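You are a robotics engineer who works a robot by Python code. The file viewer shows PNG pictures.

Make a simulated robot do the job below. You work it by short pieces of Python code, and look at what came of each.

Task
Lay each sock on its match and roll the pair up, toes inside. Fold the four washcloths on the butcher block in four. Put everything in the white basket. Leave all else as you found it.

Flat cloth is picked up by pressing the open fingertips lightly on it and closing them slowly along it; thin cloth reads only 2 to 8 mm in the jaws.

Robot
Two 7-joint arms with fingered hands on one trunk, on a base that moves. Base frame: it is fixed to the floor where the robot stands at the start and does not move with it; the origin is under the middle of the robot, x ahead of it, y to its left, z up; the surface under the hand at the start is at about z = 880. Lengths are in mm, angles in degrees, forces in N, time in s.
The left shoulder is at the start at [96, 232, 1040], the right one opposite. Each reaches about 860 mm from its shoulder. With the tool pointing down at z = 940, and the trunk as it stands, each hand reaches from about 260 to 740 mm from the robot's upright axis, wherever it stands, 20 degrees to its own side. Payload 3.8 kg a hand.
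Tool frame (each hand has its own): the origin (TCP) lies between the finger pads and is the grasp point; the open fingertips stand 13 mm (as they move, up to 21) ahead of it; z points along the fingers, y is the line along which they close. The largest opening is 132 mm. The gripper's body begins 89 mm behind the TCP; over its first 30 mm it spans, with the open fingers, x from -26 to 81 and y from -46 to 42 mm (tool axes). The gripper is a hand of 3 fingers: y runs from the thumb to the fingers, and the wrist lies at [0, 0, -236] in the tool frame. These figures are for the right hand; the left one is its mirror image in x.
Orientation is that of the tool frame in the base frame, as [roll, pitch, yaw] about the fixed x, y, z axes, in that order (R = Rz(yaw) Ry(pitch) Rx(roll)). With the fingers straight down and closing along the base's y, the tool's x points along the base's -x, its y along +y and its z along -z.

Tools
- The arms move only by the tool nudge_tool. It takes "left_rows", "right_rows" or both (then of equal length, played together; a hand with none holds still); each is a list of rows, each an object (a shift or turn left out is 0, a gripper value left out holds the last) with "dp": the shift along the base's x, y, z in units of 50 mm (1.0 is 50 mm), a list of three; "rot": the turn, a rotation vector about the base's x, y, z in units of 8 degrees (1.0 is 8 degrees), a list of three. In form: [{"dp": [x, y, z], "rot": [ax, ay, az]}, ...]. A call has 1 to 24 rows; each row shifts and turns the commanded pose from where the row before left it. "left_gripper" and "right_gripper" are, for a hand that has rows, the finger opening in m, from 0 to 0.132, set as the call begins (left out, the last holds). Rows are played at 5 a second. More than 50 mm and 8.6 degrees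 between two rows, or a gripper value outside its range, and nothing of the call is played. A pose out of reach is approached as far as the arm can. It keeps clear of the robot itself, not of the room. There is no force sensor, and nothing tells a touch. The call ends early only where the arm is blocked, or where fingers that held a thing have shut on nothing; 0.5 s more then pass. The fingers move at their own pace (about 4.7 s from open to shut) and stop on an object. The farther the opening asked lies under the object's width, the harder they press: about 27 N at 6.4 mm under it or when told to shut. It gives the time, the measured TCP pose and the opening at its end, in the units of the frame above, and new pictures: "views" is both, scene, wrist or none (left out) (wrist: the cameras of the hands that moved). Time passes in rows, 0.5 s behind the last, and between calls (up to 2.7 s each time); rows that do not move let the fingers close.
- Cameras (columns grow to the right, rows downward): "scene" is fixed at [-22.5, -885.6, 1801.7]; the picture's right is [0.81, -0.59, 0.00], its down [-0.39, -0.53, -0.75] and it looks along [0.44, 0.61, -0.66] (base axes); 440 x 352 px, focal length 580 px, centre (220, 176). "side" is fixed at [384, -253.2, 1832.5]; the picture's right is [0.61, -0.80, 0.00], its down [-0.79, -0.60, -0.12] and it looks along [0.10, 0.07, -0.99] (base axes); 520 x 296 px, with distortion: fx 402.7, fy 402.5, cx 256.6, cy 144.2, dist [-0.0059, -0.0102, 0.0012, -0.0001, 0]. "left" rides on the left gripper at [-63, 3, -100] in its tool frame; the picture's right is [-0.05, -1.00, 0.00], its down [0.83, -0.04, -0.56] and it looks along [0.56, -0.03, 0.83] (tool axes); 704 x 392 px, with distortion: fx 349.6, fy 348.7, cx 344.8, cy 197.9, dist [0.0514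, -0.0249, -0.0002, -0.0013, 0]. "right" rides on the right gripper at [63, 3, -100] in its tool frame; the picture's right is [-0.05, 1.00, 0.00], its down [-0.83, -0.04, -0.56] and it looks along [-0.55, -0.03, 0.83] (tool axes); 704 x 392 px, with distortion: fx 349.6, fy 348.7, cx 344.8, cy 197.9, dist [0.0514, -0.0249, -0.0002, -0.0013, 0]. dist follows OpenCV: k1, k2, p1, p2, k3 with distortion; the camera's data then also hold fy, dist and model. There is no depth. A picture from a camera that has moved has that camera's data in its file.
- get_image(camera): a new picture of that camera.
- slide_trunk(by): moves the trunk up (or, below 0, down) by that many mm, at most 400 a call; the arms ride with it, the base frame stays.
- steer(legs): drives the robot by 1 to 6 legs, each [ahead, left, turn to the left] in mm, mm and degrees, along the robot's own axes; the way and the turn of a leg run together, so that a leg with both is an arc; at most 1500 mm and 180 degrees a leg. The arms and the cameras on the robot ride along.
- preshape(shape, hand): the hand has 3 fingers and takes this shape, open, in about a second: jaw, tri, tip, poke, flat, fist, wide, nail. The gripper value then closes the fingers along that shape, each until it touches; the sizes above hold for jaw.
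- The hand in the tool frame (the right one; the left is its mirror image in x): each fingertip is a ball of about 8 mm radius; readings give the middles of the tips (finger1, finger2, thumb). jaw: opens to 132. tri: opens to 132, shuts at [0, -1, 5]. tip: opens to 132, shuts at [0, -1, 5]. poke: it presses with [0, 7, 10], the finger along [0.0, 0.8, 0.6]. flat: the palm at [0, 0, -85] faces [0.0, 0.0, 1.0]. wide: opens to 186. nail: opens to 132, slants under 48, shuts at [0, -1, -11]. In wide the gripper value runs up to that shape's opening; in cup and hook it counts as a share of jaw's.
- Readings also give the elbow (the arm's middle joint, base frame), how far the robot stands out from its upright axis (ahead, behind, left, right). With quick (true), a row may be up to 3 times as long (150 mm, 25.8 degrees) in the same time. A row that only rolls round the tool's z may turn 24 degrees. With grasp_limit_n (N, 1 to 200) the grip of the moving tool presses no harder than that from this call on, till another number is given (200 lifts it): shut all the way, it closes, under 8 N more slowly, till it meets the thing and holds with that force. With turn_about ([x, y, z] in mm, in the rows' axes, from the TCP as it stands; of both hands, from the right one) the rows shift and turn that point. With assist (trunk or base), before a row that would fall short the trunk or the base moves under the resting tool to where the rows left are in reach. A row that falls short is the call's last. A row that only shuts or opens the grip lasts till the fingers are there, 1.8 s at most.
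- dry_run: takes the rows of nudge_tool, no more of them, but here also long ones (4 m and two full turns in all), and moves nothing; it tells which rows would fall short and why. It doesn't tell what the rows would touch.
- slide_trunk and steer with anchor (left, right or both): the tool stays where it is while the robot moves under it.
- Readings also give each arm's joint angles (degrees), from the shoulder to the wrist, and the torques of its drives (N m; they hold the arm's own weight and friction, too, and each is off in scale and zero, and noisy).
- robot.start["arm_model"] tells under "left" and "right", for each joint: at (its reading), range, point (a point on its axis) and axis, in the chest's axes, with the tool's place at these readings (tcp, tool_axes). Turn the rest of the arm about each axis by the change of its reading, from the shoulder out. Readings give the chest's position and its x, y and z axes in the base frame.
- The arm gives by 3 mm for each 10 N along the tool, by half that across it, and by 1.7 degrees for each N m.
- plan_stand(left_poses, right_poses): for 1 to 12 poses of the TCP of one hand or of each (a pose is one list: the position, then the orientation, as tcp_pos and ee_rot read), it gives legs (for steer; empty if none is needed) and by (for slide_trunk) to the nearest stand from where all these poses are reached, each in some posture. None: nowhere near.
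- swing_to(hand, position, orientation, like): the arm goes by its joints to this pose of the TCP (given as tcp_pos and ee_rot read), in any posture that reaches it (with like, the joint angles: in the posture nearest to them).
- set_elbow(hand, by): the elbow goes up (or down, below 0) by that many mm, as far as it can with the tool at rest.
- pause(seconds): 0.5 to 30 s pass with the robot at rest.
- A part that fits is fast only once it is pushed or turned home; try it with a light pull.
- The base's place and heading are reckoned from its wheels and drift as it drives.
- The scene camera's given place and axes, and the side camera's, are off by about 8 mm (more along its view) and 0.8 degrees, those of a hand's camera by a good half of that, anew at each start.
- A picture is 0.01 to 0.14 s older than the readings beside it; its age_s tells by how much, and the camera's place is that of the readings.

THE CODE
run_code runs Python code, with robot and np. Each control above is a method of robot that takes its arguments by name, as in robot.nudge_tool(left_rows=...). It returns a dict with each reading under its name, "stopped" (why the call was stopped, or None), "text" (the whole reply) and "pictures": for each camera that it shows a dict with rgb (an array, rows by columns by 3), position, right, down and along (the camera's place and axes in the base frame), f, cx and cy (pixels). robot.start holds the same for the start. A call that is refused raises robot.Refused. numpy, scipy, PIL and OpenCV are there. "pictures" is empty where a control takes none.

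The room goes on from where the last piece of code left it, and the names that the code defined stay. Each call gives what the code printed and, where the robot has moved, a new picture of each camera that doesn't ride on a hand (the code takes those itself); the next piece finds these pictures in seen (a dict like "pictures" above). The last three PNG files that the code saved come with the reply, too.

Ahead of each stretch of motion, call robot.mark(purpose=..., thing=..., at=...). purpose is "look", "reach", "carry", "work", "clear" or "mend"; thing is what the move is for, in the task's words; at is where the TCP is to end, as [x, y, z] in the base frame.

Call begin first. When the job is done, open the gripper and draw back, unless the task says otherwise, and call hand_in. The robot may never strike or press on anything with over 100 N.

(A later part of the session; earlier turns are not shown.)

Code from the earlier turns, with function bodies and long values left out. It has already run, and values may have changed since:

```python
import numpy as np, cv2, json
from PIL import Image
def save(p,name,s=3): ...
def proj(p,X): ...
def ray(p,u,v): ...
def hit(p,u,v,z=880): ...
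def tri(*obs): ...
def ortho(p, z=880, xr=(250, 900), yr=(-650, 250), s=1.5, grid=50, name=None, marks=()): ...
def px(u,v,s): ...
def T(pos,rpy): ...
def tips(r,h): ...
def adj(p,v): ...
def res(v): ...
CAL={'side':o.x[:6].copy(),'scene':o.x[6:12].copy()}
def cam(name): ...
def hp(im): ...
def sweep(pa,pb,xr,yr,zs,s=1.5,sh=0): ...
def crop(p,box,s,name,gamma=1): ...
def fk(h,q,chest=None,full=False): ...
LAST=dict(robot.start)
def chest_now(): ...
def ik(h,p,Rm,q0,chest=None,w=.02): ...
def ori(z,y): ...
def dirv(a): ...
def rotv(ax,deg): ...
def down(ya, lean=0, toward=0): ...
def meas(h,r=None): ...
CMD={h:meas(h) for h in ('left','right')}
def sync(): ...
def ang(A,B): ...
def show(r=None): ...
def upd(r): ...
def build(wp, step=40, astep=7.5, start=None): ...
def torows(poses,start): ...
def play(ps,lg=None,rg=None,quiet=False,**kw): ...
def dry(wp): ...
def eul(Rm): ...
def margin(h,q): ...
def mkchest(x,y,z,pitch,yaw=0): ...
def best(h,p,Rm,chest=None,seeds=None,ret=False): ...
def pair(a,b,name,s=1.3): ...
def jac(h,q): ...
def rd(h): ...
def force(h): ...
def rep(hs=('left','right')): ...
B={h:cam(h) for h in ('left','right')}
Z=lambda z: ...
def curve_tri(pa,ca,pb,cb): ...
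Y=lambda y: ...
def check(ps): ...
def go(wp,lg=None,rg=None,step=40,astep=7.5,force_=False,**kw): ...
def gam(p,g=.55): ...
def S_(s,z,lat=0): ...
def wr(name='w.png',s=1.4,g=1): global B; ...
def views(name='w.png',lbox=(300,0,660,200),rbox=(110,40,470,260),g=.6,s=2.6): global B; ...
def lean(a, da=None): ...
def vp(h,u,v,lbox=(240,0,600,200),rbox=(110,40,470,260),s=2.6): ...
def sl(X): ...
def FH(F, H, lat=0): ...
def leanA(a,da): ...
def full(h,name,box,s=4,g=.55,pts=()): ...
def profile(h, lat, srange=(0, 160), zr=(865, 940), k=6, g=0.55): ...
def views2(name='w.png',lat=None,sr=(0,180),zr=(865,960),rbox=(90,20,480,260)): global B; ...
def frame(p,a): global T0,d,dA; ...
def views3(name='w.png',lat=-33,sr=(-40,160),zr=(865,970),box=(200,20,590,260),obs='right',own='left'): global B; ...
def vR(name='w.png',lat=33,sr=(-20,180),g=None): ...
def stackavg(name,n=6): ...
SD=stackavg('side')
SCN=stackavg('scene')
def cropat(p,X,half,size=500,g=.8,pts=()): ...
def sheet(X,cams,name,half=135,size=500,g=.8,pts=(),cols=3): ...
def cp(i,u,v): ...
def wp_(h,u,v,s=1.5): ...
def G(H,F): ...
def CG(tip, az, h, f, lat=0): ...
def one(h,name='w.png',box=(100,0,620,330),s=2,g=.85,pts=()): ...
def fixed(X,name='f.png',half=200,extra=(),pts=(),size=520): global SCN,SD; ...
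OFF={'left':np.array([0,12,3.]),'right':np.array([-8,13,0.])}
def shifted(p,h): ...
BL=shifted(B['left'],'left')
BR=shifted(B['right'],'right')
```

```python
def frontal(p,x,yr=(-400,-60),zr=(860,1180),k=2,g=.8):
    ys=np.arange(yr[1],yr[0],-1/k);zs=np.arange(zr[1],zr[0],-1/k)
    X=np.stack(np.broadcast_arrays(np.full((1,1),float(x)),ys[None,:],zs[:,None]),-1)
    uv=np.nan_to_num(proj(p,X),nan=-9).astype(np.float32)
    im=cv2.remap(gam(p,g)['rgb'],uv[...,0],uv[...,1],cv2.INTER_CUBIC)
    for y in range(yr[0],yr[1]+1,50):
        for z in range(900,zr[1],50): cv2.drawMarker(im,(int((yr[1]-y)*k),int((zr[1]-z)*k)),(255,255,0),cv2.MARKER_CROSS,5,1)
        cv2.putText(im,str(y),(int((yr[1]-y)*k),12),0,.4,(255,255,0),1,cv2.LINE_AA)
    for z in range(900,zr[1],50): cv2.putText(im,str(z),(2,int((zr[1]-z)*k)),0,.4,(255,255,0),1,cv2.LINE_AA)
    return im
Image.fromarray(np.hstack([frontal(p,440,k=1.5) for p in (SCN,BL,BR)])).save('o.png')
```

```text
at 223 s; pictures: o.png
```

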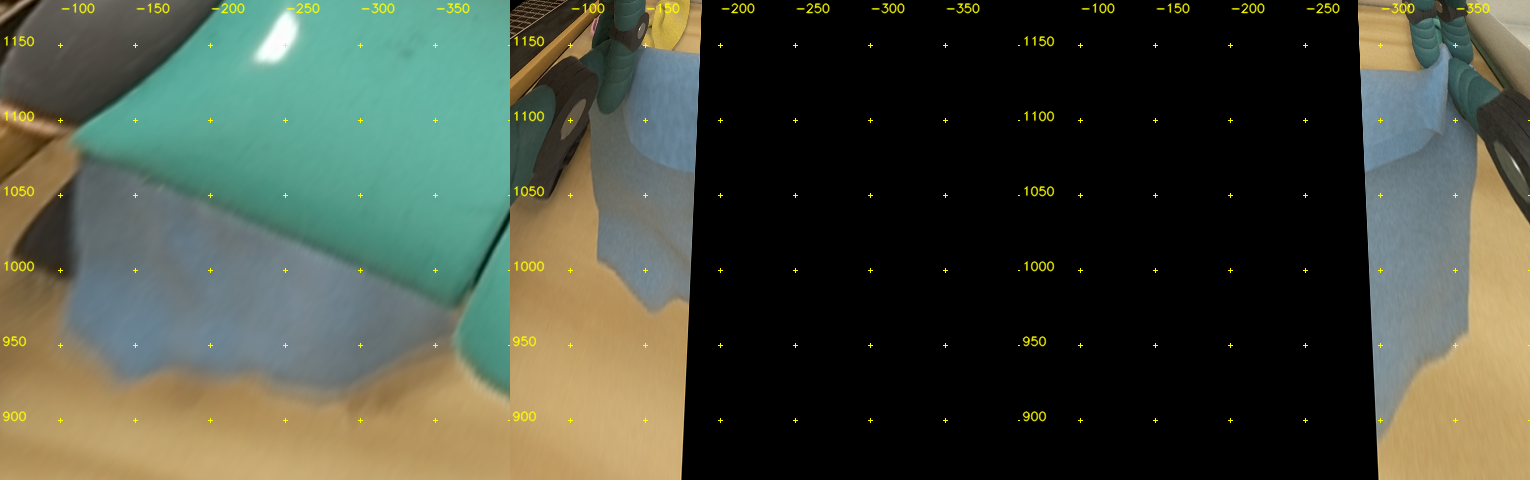

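```python
yc=-224;hw=108
def two(x,z,ln=30,yw=(-20,15),hw_=None,yc_=None,skew=4,**k):
    w=hw if hw_ is None else hw_;y=yc if yc_ is None else yc_
    return dict({'left':((x+skew,y+w,z+3),down(yw[0],ln,yw[0])),'right':((x-skew,y-w,z),down(yw[1],ln,yw[1]))},**k)
robot.mark(purpose='work',thing='blue washcloth: first fold',at=[420,yc-hw,895])
go([two(385,1118,24,step=22),two(420,1092,24,step=16),two(462,1055,24,step=18),two(505,1012,24,step=18)])
def top(name='o.png',xr=(320,640),yr=(-400,-60),z=880,k=1.6,marks=None):
    global SD,SCN,B
    SD=stackavg('side',4);SCN=stackavg('scene',2);B={h:cam(h) for h in ('left','right')}
    mk=[meas(h)[0]-OFF[h] for h in ('left','right')] if marks is None else marks
    Image.fromarray(np.hstack([ortho(gam(p,.85),z,xr,yr,k,grid=20 if k>2 else 50,marks=mk) for p in (SD,shifted(B['left'],'left'),shifted(B['right'],'right'))])).save(name)
top();wr(s=1.2,g=.85)
```

```text
t 226.6 stopped: None base [-17.0, -228.2, 0.1] chest [35.3, -225.3, 1024.0]
  left [ 508.4 -116.4 1015.3] err [-0.6 -0.4  0.3] 0.2 open 0.0 q [137, 70, -71, 111, -82, 88, -126] tq [12.09, 2.08, 4.79, -2.43]
  right [ 502.  -331.1 1012.3] err [1.  0.9 0.3] 0.2 open 0.0 q [135, 69, -68, 113, -84, 91, -119] tq [10.45, 1.91, 8.26, -2.95]
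at 227 s; pictures: scene, side, o.png, w.png
```

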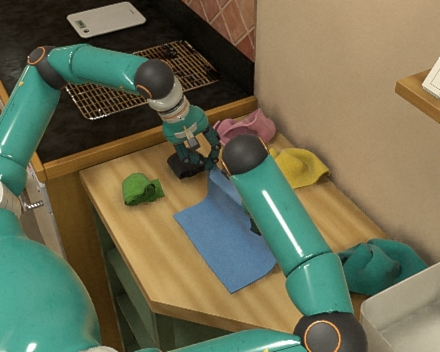

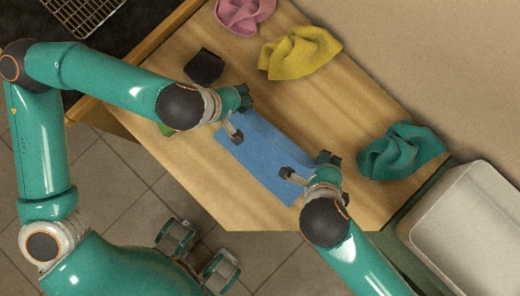

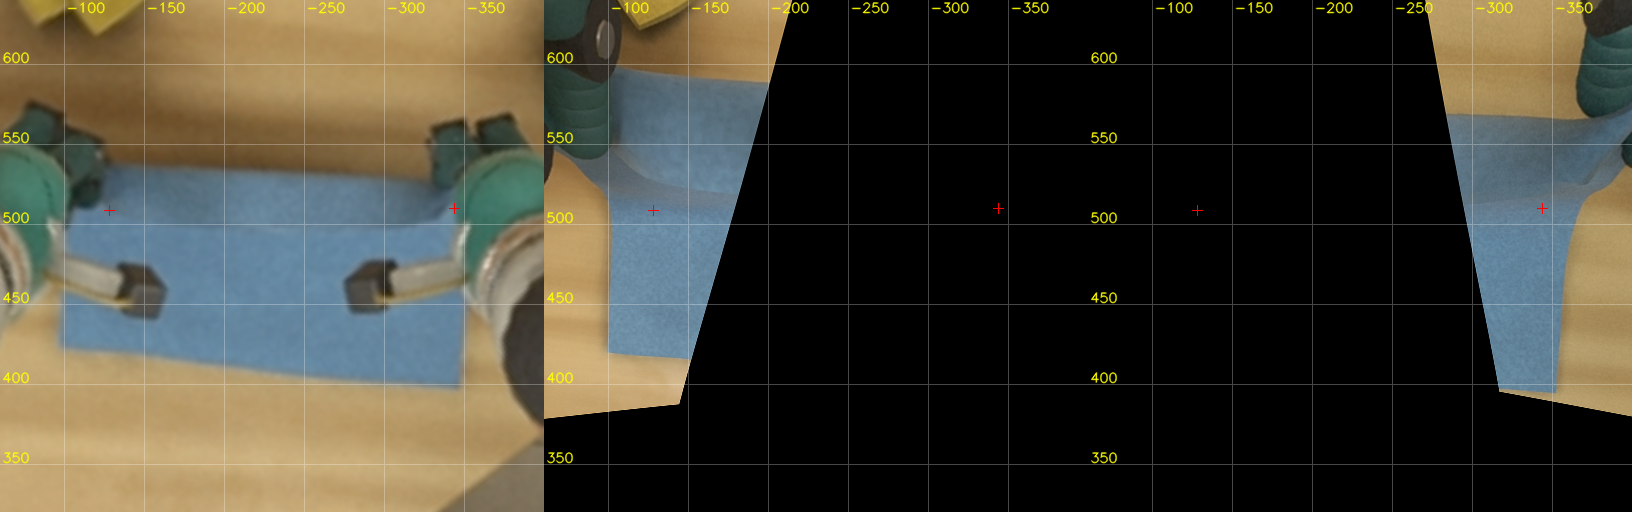

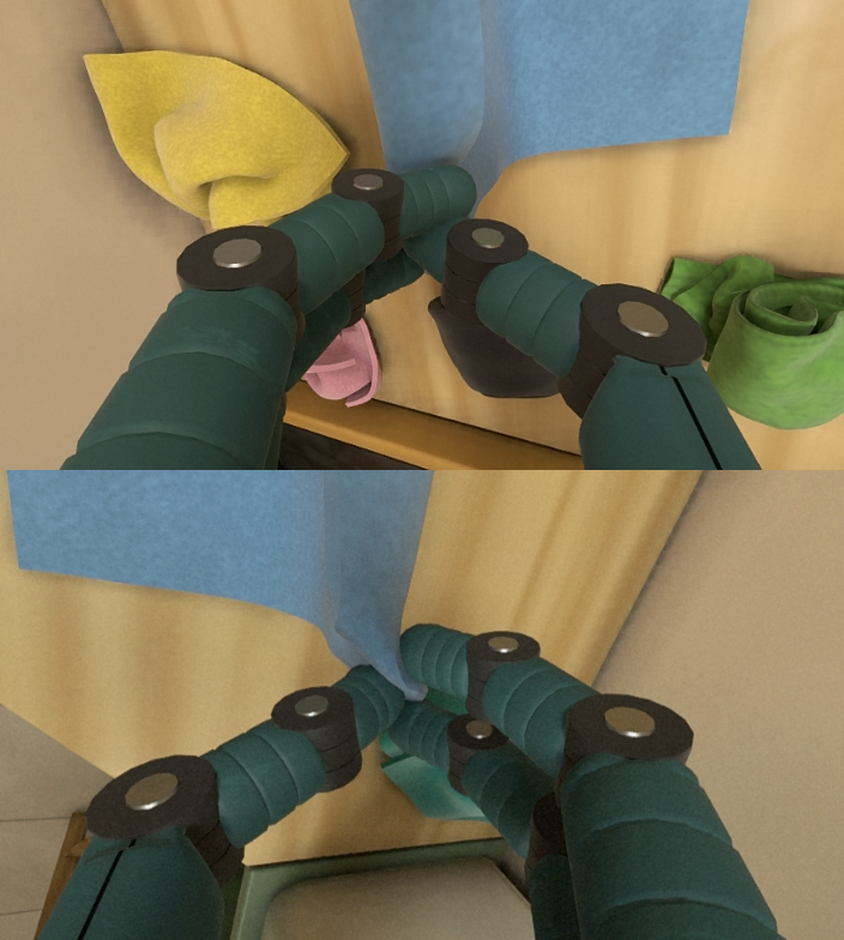

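```python
ua=-5.5;u_=dirv(ua);tL=np.array([439,-107.5,879.]);tR=np.array([410,-323.7,876.])
def two2(u,h,ln=28,yw=(-25,12),**k):
    return dict({'left':(tL+u*u_+Z(h),down(yw[0],ln,yw[0])),'right':(tR+u*u_+Z(h),down(yw[1],ln,yw[1]))},**k)
go([two2(90,104,24,step=18),two2(55,86,26,step=18),two2(20,52,28,step=18),two2(3,30,28,step=12)])
top(xr=(340,600),k=1.6);wr(s=1.3,g=.85)
```

```text
t 229.4 stopped: None base [-17.0, -228.2, 0.1] chest [35.0, -225.1, 1024.6]
  left [ 441.9 -107.4  909.9] err [-0.1  0.4  0.9] 0.2 open 0.0 q [125, 79, -73, 137, -96, 75, -115] tq [10.09, 2.29, 4.27, -1.92]
  right [ 413.5 -323.6  906.6] err [0.5 0.4 0.6] 0.1 open 0.0 q [128, 70, -72, 141, -98, 86, -90] tq [8.73, 1.45, 6.89, -2.63]
at 229 s; pictures: scene, side, o.png, w.png
```

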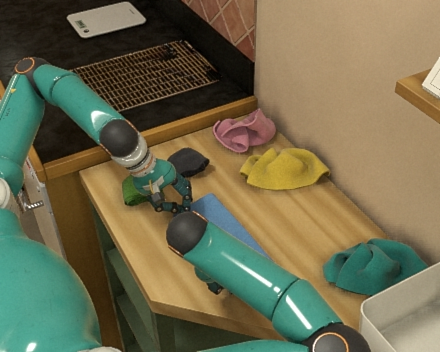

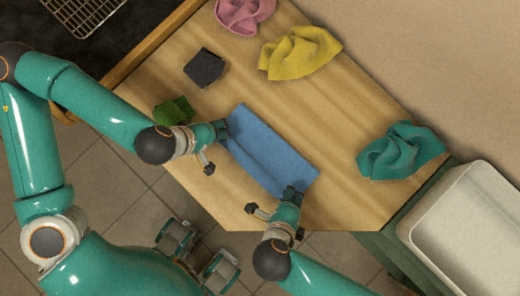

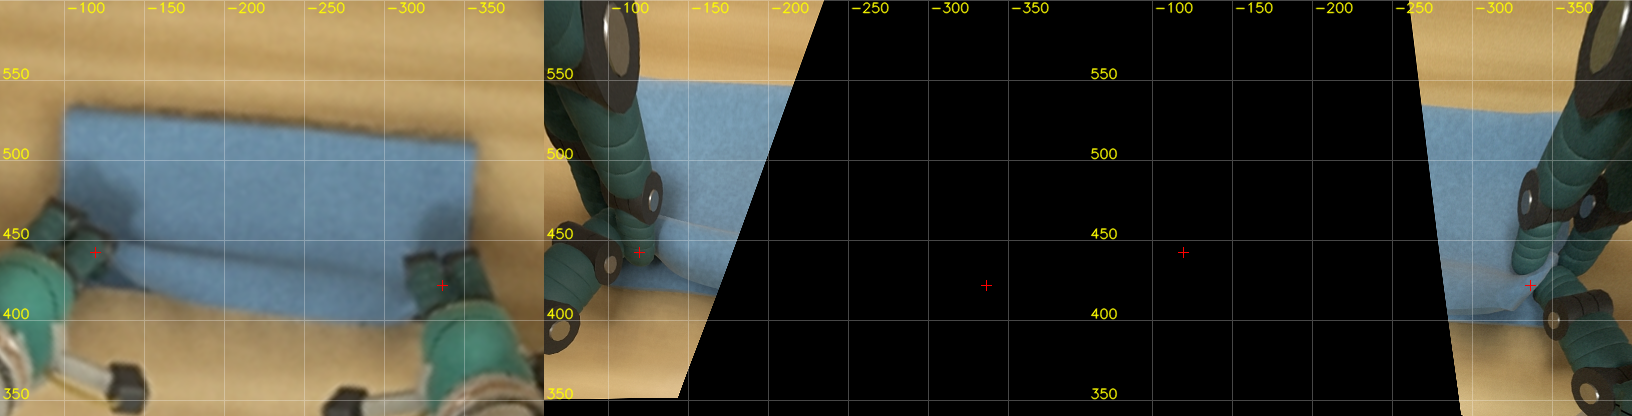

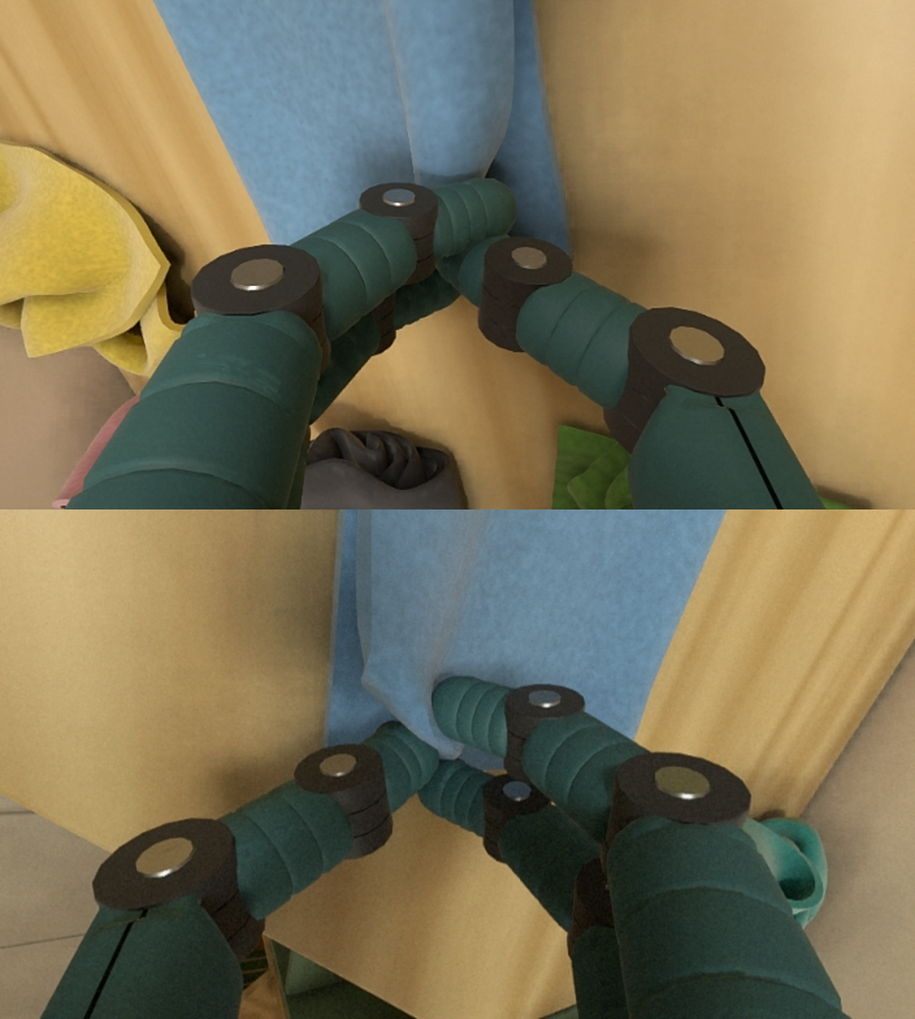

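```python
go([two2(4,21,22,step=9)],quiet=True)
robot.mark(purpose='clear',thing='blue washcloth',at=(tR-20*u_+Z(90)).tolist())
go([two2(0,23,16,n=6)],lg=34,rg=34,grasp_limit_n=200)
wr('w0.png',s=1.1,g=.85)
go([two2(-18,36,14,step=12),two2(-22,85,10,step=22)])
top(xr=(340,600),k=1.6);wr(s=1.2,g=.85)
```

```text
t 231.9 stopped: None base [-17.0, -228.2, 0.1] chest [35.0, -225.0, 1025.0]
  left [ 438.9 -107.4  902.6] err [-0.1  0.1  0.6] 0.2 open 25.5 q [128, 74, -75, 128, -85, 80, -121] tq [11.2, 1.95, 4.81, -1.47]
  right [ 411.  -322.7  899.6] err [1.  1.  0.6] 0.2 open 28.9 q [127, 67, -72, 132, -87, 87, -98] tq [9.36, 1.84, 7.39, -2.08]
t 233.8 stopped: None base [-17.0, -228.2, 0.1] chest [35.0, -225.1, 1024.7]
  left [ 416.4 -105.   964.7] err [-0.7  0.4  0.7] 0.2 open 34.3 q [135, 73, -71, 122, -71, 91, -123] tq [11.79, 1.04, 4.57, -2.31]
  right [ 388.6 -320.5  961.5] err [0.5 1.1 0.5] 0.4 open 33.7 q [134, 66, -67, 126, -72, 94, -101] tq [9.95, 0.99, 7.57, -3.99]
at 234 s; pictures: scene, side, w0.png, o.png, w.png
```

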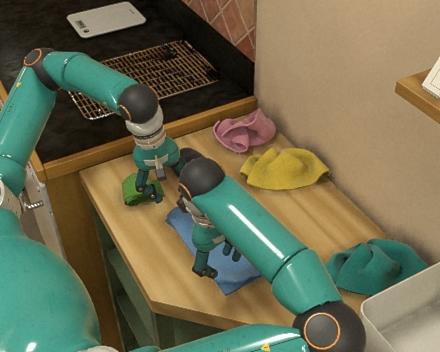

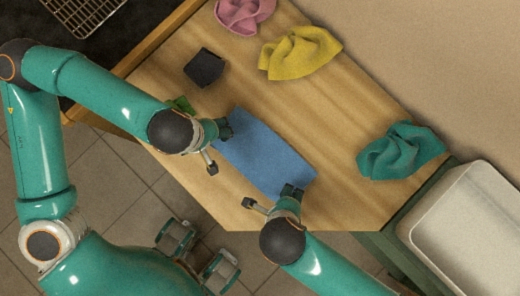

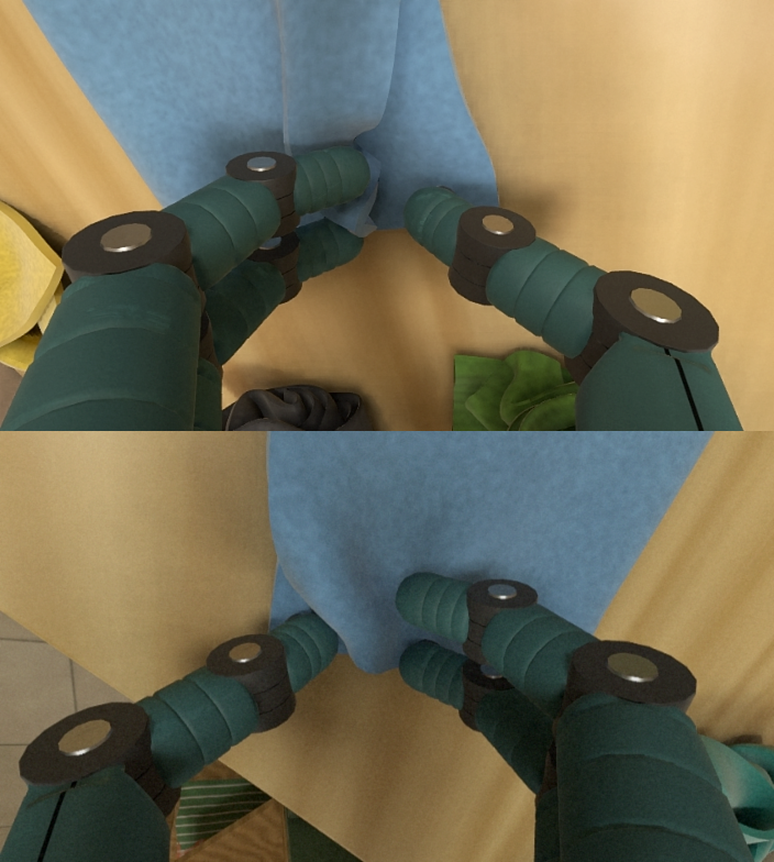

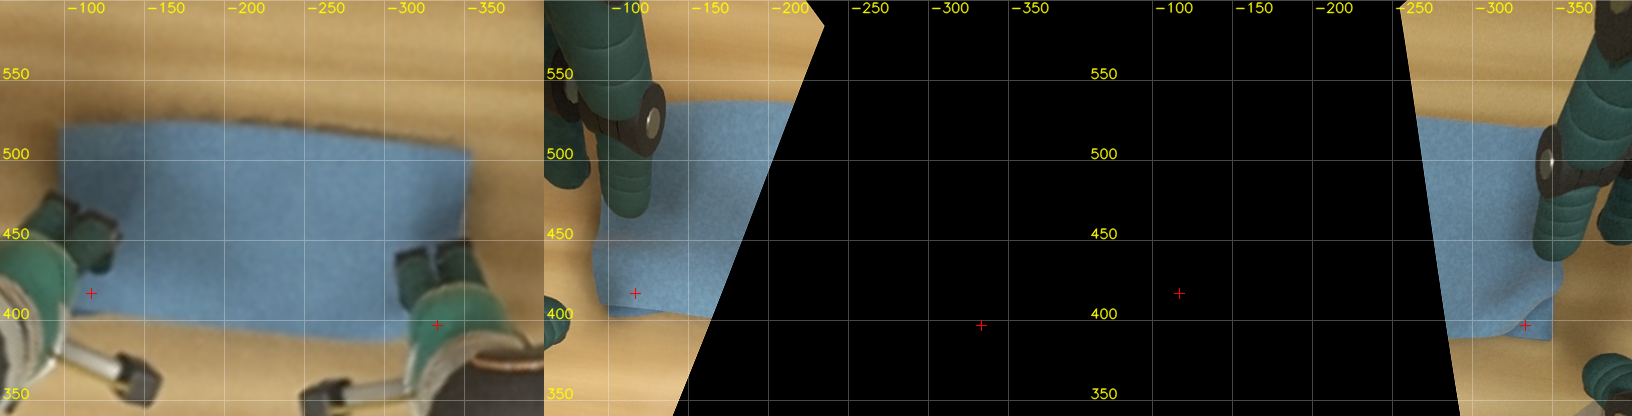

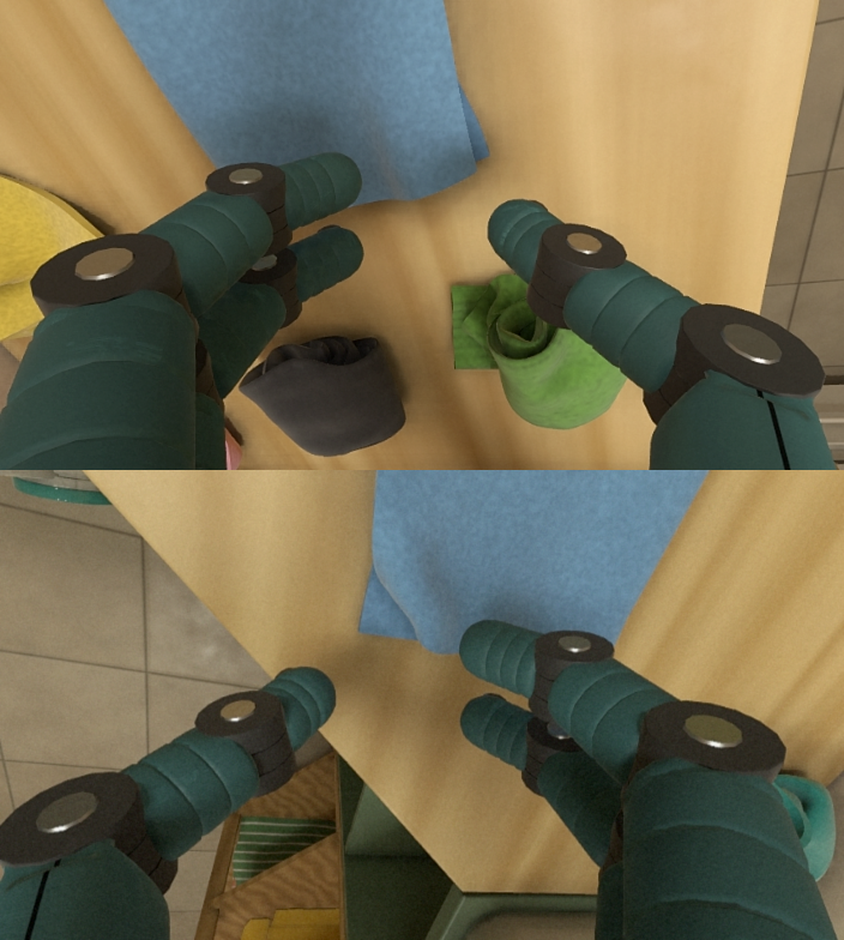

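```python
E=np.array([447,-340.]);az=86
p1,op=CG(E,az,(4,890),(55,890));print(op,p1[0])
robot.mark(purpose='reach',thing='blue washcloth: right end',at=p1[0].tolist())
go([{'right':((410,-440,1000),down(-40,12,60)),'left':((435,-190,975),down(28))},
    {'right':((440,-490,1020),down(-94,25,86)),'left':(p1[0]+Z(45),p1[1])}],lg=op,astep=8.3)
def near(h,X,z,name='o.png',half=85,k=4,marks=None):
    B[h]=cam(h);ortho(gam(B[h],.85),z,(int(X[0]-half),int(X[0]+half)),(int(X[1]-half),int(X[1]+half)),k,grid=10,name=name,marks=list(tips(LAST,h)) if marks is None else marks)
near('left',(447,-320),886,half=95,k=3.6);wr(s=1.2,g=.85)
```

```text
35.0 [ 449.12757245 -309.57429647  894.5       ]
t 237.1 stopped: None base [-17.0, -228.2, 0.1] chest [35.1, -225.0, 1025.0]
  left [ 449.1 -309.8  939.8] err [-0.  -0.2  0.3] 0.1 open 34.3 q [147, 32, -90, 83, -61, 86, -15] tq [14.86, 4.48, 4.83, -2.79]
  right [ 440.7 -488.8 1020.6] err [0.7 1.2 0.6] 0.3 open 33.7 q [129, 99, -71, 105, -50, 91, -44] tq [6.71, 0.72, 8.72, -2.51]
at 237 s; pictures: scene, side, o.png, w.png
```

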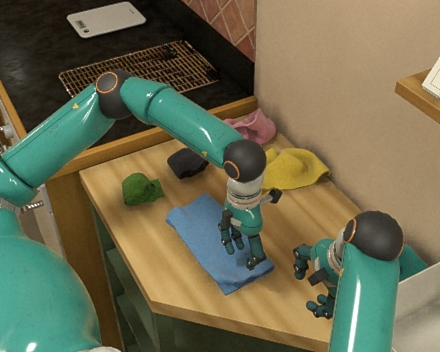

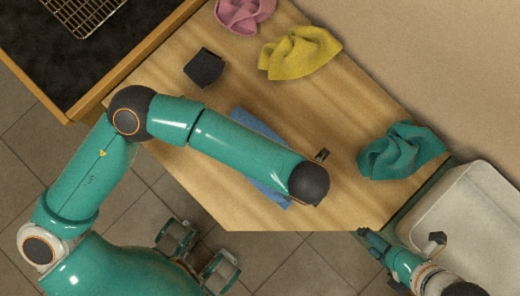

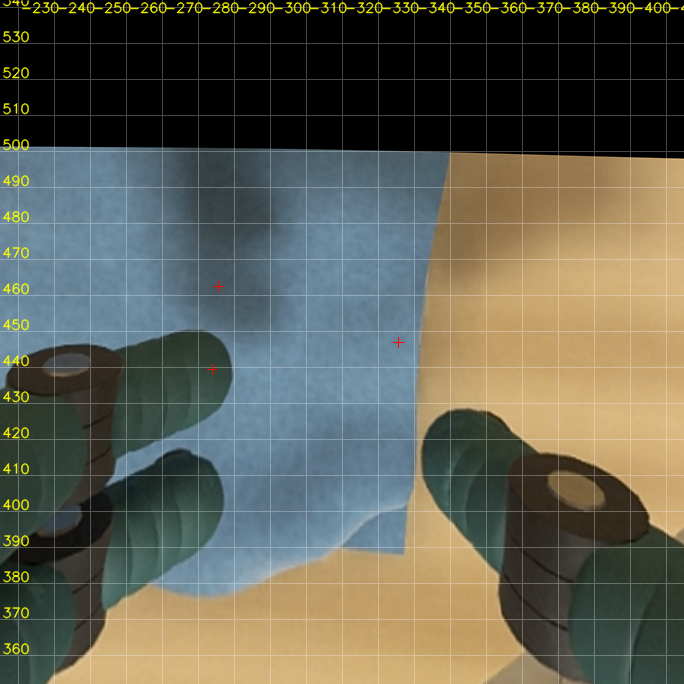

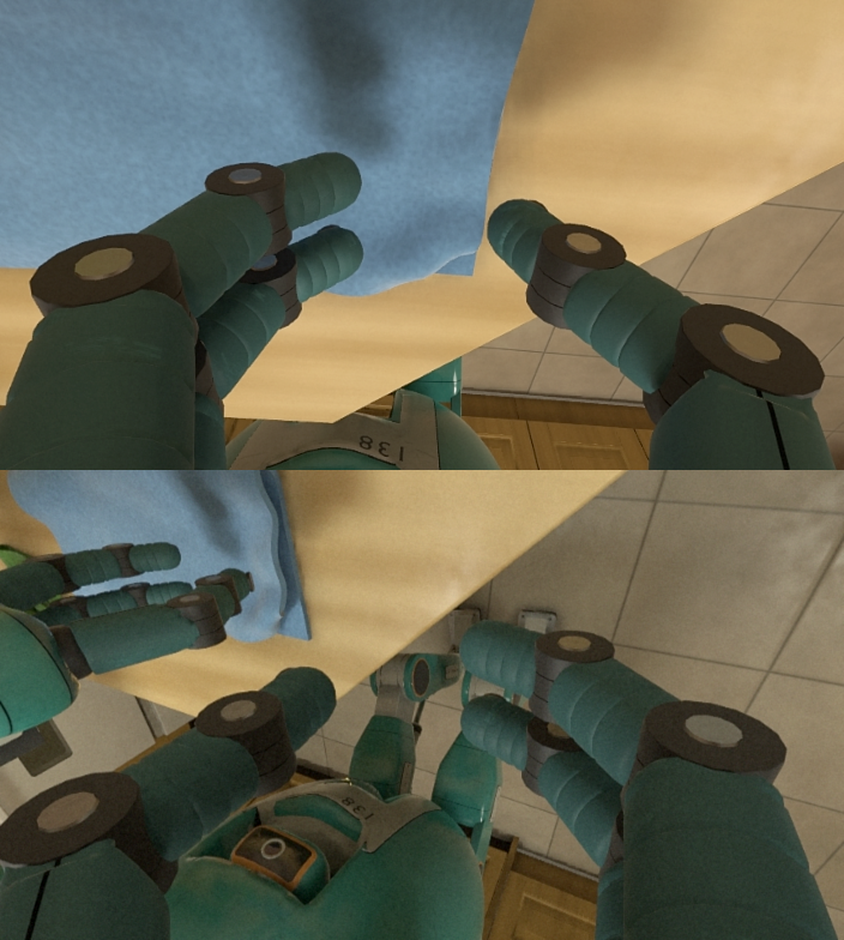

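```python
print(CMD)
show()
```

```text
{'left': (array([ 449.12757245, -309.57429647,  939.5       ]), array([[-0.99756405,  0.06975647,  0.        ],
       [ 0.06975647,  0.99756405,  0.        ],
       [ 0.        ,  0.        , -1.        ]])), 'right': (array([ 440., -490., 1020.]), array([[ 9.97564050e-01, -6.32208354e-02,  2.94803597e-02],
       [-6.97564737e-02, -9.04100067e-01,  4.21588785e-01],
       [-1.61012132e-16, -4.22618262e-01, -9.06307787e-01]]))}
t 237.1 stopped: None base [-17.0, -228.2, 0.1] chest [35.1, -225.0, 1025.0]
  left [ 449.1 -309.8  939.8] err [-0.  -0.2  0.3] 0.1 open 34.3 q [147, 32, -90, 83, -61, 86, -15] tq [14.86, 4.48, 4.83, -2.79]
  right [ 440.7 -488.8 1020.6] err [0.7 1.2 0.6] 0.3 open 33.7 q [129, 99, -71, 105, -50, 91, -44] tq [6.71, 0.72, 8.72, -2.51]
at 237 s; pictures: none, as the robot has not moved
```

```python
top('o.png',xr=(340,580),yr=(-400,-60),z=882,k=2.2)
wr('w.png',1.3,.85)
Image.fromarray(np.hstack([cv2.resize(SD['rgb'],None,fx=1.8,fy=1.8,interpolation=cv2.INTER_CUBIC)[:532], cv2.resize(SCN['rgb'],None,fx=1.512,fy=1.512,interpolation=cv2.INTER_CUBIC)[:532]])).save('f.png')
```

```text
at 237 s; pictures: w.png, f.png
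```

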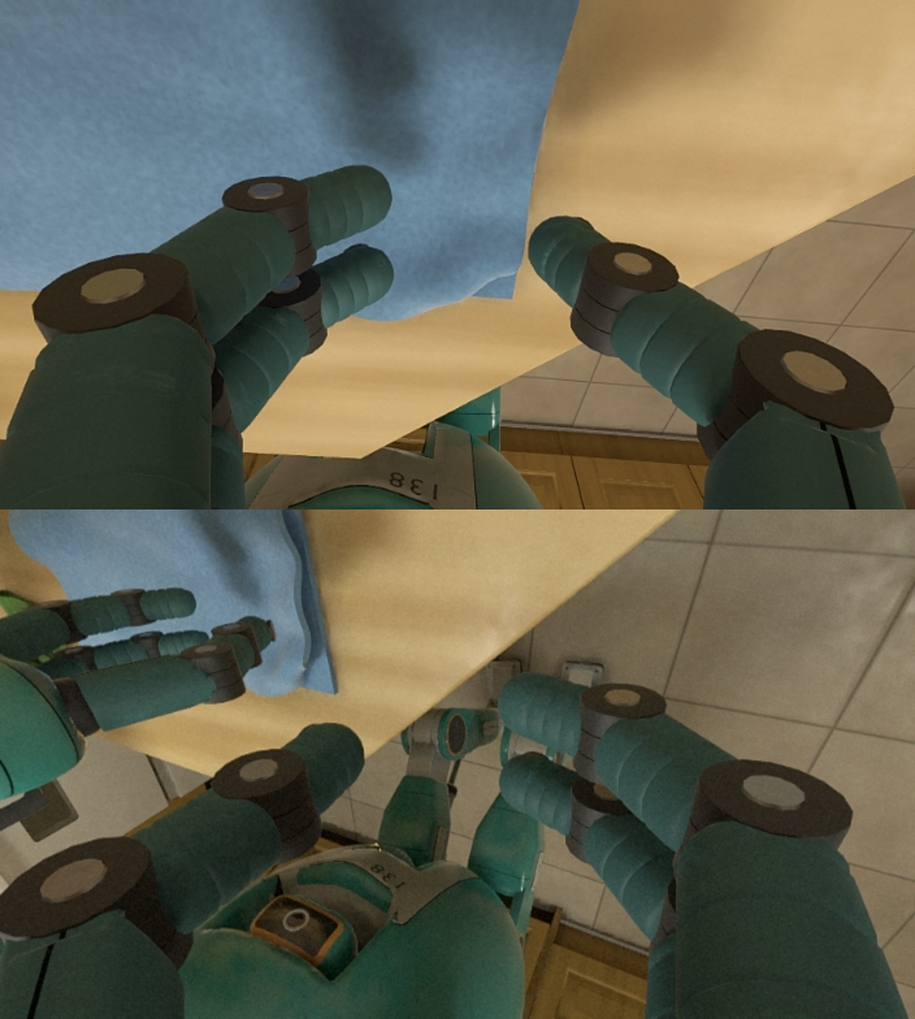

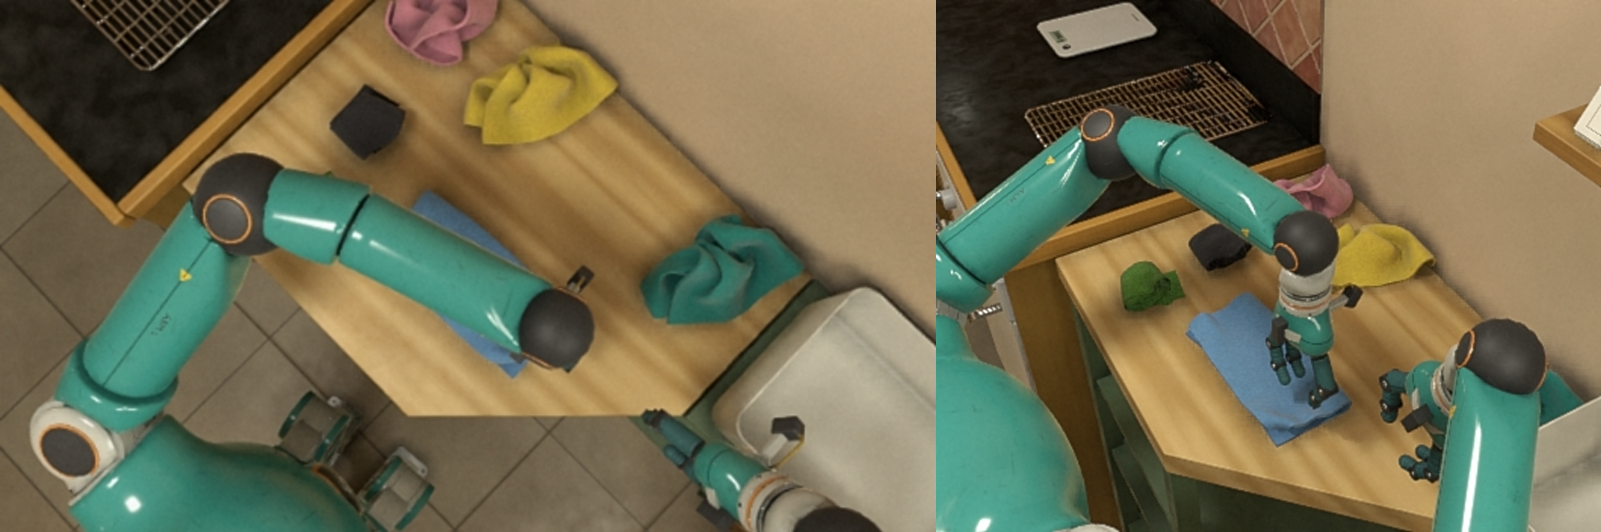

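```python
full('right','a.png',(120,0,300,170),5,.7)
top('o2.png',xr=(360,560),yr=(-390,-250),z=882,k=3.2)
```

```text
at 237 s; pictures: a.png, o2.png
```

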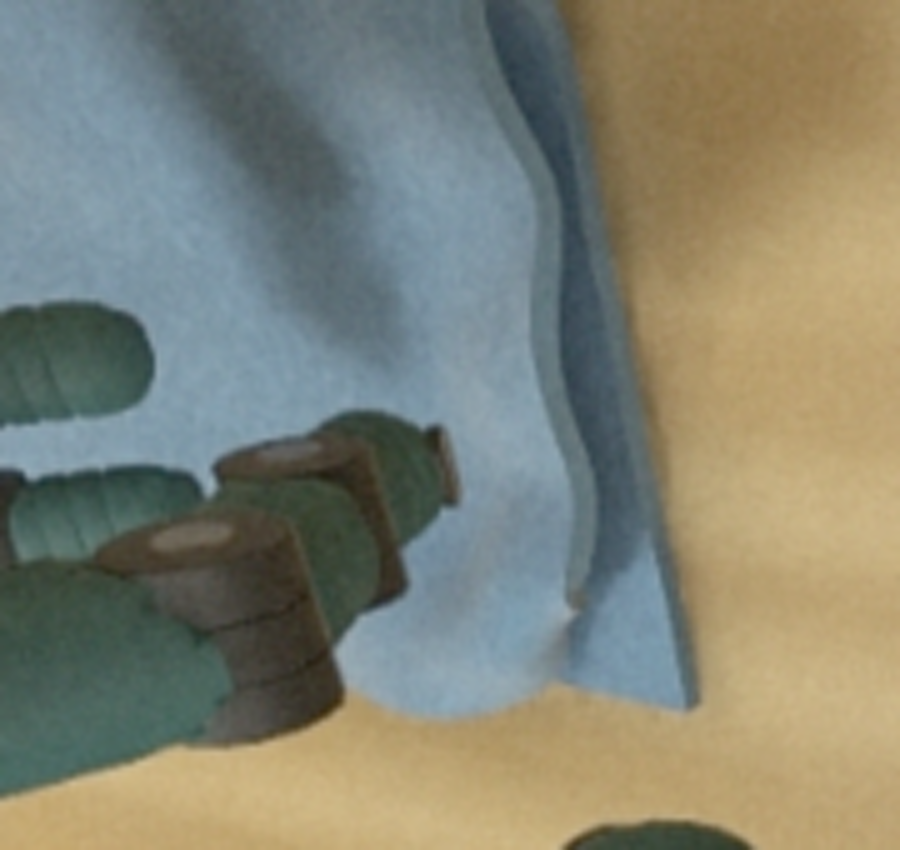

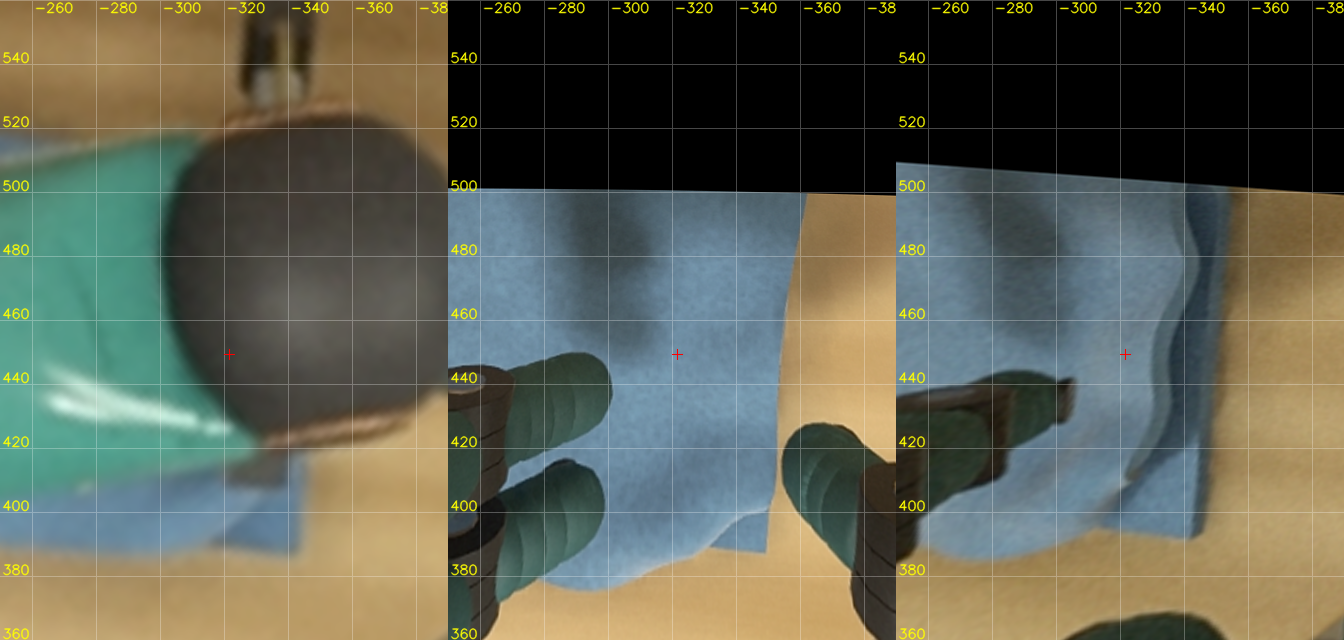

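```python
pl=B['left'];pr=B['right']
print(pl['position'],pr['position'])
for (u,v) in [(513/1.3,298/1.3),(530/1.3,200/1.3),(545/1.3,120/1.3),(578/1.3,2/1.3)]:
    print([np.round(hit(pl,u,v,z)) for z in (882,890,900)])
print(np.round(hit(pr,120+692/5,708/5,878)), np.round(hit(pr,120+625/5,320/5,878)))
print(tips(LAST,'left').round(1))
```

```text
[ 512.3 -312.3 1039.7] [ 499.6 -538.6 1109.6]
[array([ 385., -338.,  882.]), array([ 391., -337.,  890.]), array([ 400., -335.,  900.])]
[array([ 433., -342.,  882.]), array([ 437., -340.,  890.]), array([ 442., -339.,  900.])]
[array([ 464., -345.,  882.]), array([ 466., -343.,  890.]), array([ 469., -341.,  900.])]
[array([ 499., -351.,  882.]), array([ 499., -349.,  890.]), array([ 500., -346.,  900.])]
[ 382. -327.  878.] [ 449. -335.  878.]
[[ 462.4 -285.8  934.3]
 [ 439.5 -284.2  934. ]
 [ 447.  -335.8  935.4]]
at 237 s; pictures: none, as the robot has not moved
```

```python
full('left','a.png',(150,60,520,300),3,.7,pts=list(tips(LAST,'left')))
```

```text
at 237 s; pictures: a.png
```

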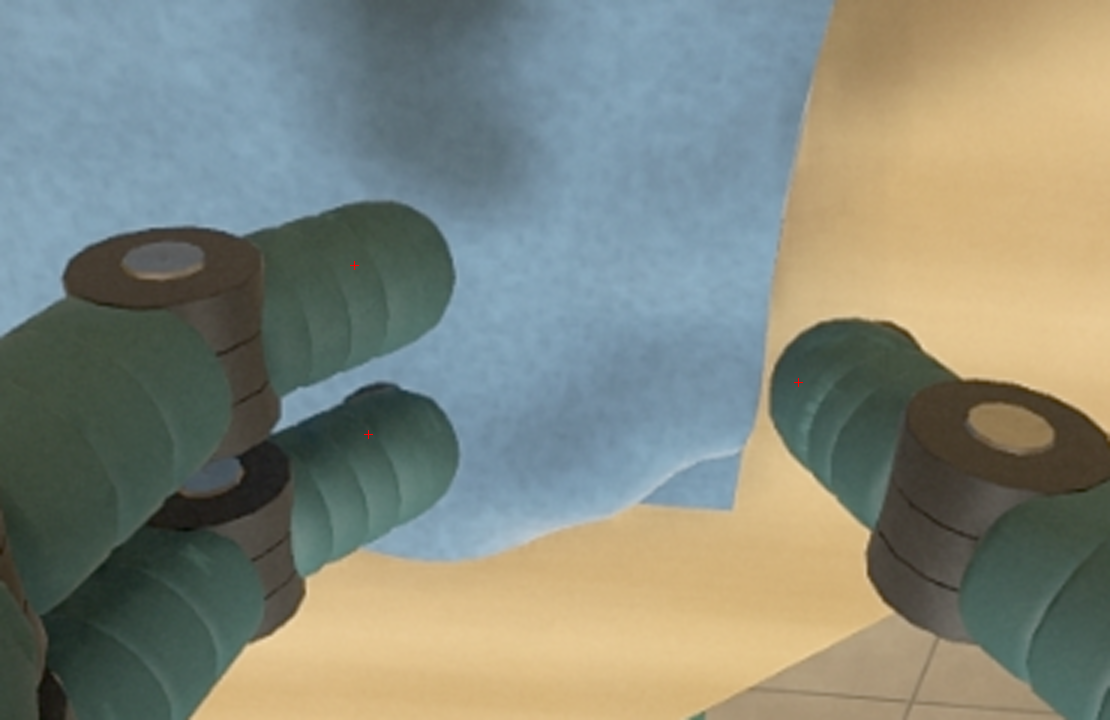

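```python
print(CAL)
a=full('left',None,(150,60,520,300),2.5,.7,pts=list(tips(LAST,'left')))
b=full('right',None,(180,60,550,300),2.5,.7,pts=list(tips(LAST,'right')))
Image.fromarray(np.hstack([a,b])).save('a.png')
```

```text
{'side': array([ 1.38878141, -3.26795358, 18.58498943, -0.56621622,  0.40181965,
       -0.27160294]), 'scene': array([  2.71443275, -10.07966857,  11.59968217,  -0.19658644,
         1.24928849,  -0.61118976])}
at 237 s; pictures: a.png
```

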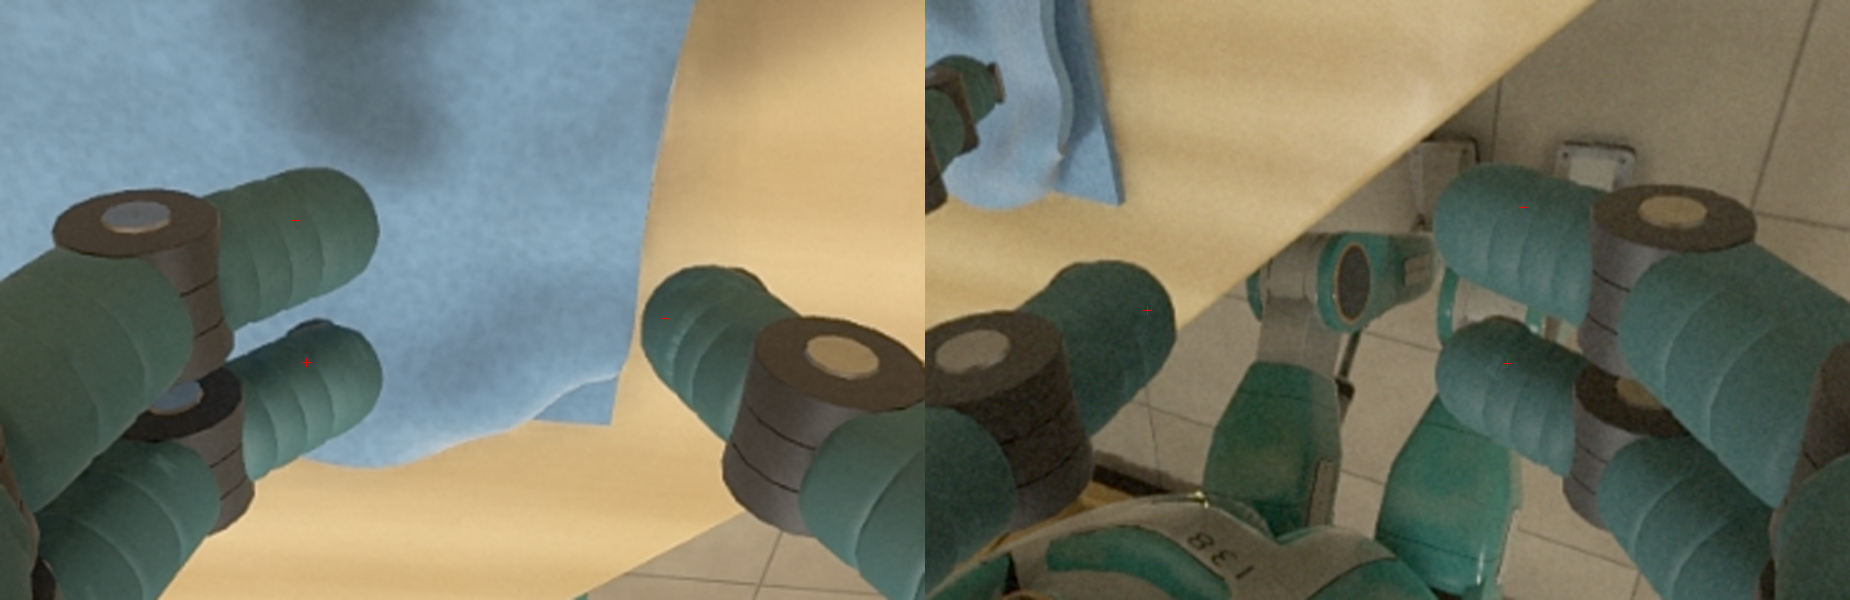

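```python
def cam(name):
    p=robot.get_image(camera=name)['pictures'][name]
    if name in CAL: return adj(p,CAL[name])
    q=dict(p);q['position']=np.asarray(p['position'])+3.7*meas(name)[1][:,1];return q
E=np.array([447,-337.])
(pg,Rg),op=CG(E,86,(4,890),(55,890))
print(pg,op)
robot.mark(purpose='reach',thing='blue washcloth',at=list(pg))
go([{'left':(pg+Z(14),Rg),'n':1},{'left':(pg,Rg),'n':2}])
print(tips(LAST,'left').round(1))
wr('w.png',1.3,.8)
```

```text
[ 449.12757245 -306.57429647  894.5       ] 35.0
t 238.2 stopped: None base [-17.0, -228.2, 0.1] chest [34.4, -225.0, 1025.0]
  left [ 449.6 -306.7  899. ] err [ 0.5 -0.1  4.5] 0.3 open 35.4 q [144, 32, -92, 86, -65, 82, -13] tq [12.24, 2.35, 2.72, -1.55]
  right [ 440.1 -489.  1020.8] err [0.1 1.  0.8] 0.1 open 33.7 q [129, 99, -71, 105, -50, 90, -44] tq [6.66, 0.38, 8.21, -2.54]
[[ 463.  -282.7  893.6]
 [ 439.5 -281.1  894. ]
 [ 447.4 -332.7  894.6]]
at 238 s; pictures: scene, side, w.png
```

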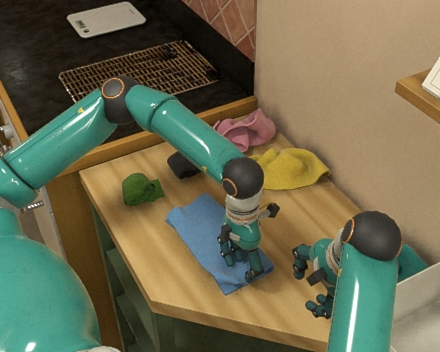

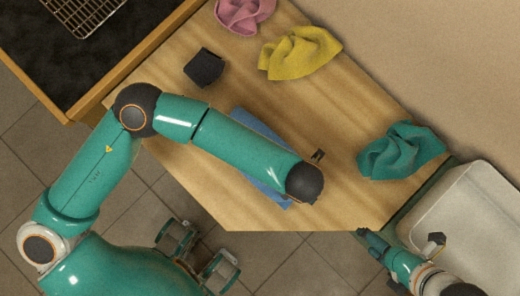

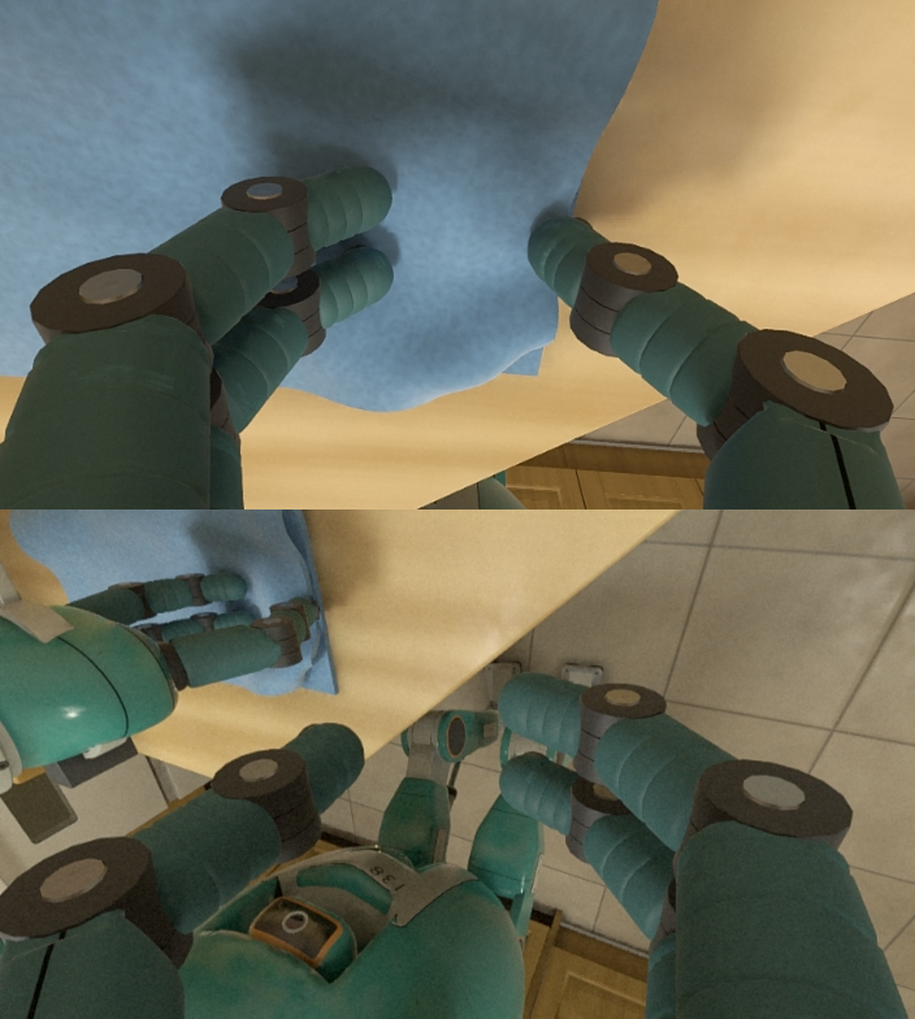

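```python
robot.mark(purpose='work',thing='blue washcloth',at=list(pg+Z(1)))
go([{'left':(pg+Z(1),Rg),'n':8}],lg=0,grasp_limit_n=25)
print(np.round(LAST['left_fingertips'],1))
B={h:cam(h) for h in ('left','right')}
a=full('left',None,(150,20,560,330),2.3,.7);b=full('right',None,(90,0,300,160),4.45,.7)
Image.fromarray(np.hstack([a[:712],b[:712]])).save('a.png')
```

```text
t 241.8 stopped: None base [-17.0, -228.2, 0.1] chest [34.7, -225.1, 1024.9]
  left [ 449.6 -307.   898.6] err [ 0.5 -0.4  3.1] 0.3 open 8.8 q [144, 32, -92, 86, -65, 81, -13] tq [12.7, 3.5, 3.38, -1.13]
  right [ 440.4 -489.1 1020.8] err [0.4 0.9 0.8] 0.2 open 33.7 q [129, 99, -71, 105, -50, 90, -44] tq [7.02, 0.41, 8.24, -2.66]
[[-11.7  11.9   4.4]
 [ 11.6  11.6   4.1]
 [  0.2  -8.6   3.3]]
at 242 s; pictures: scene, side, a.png
```

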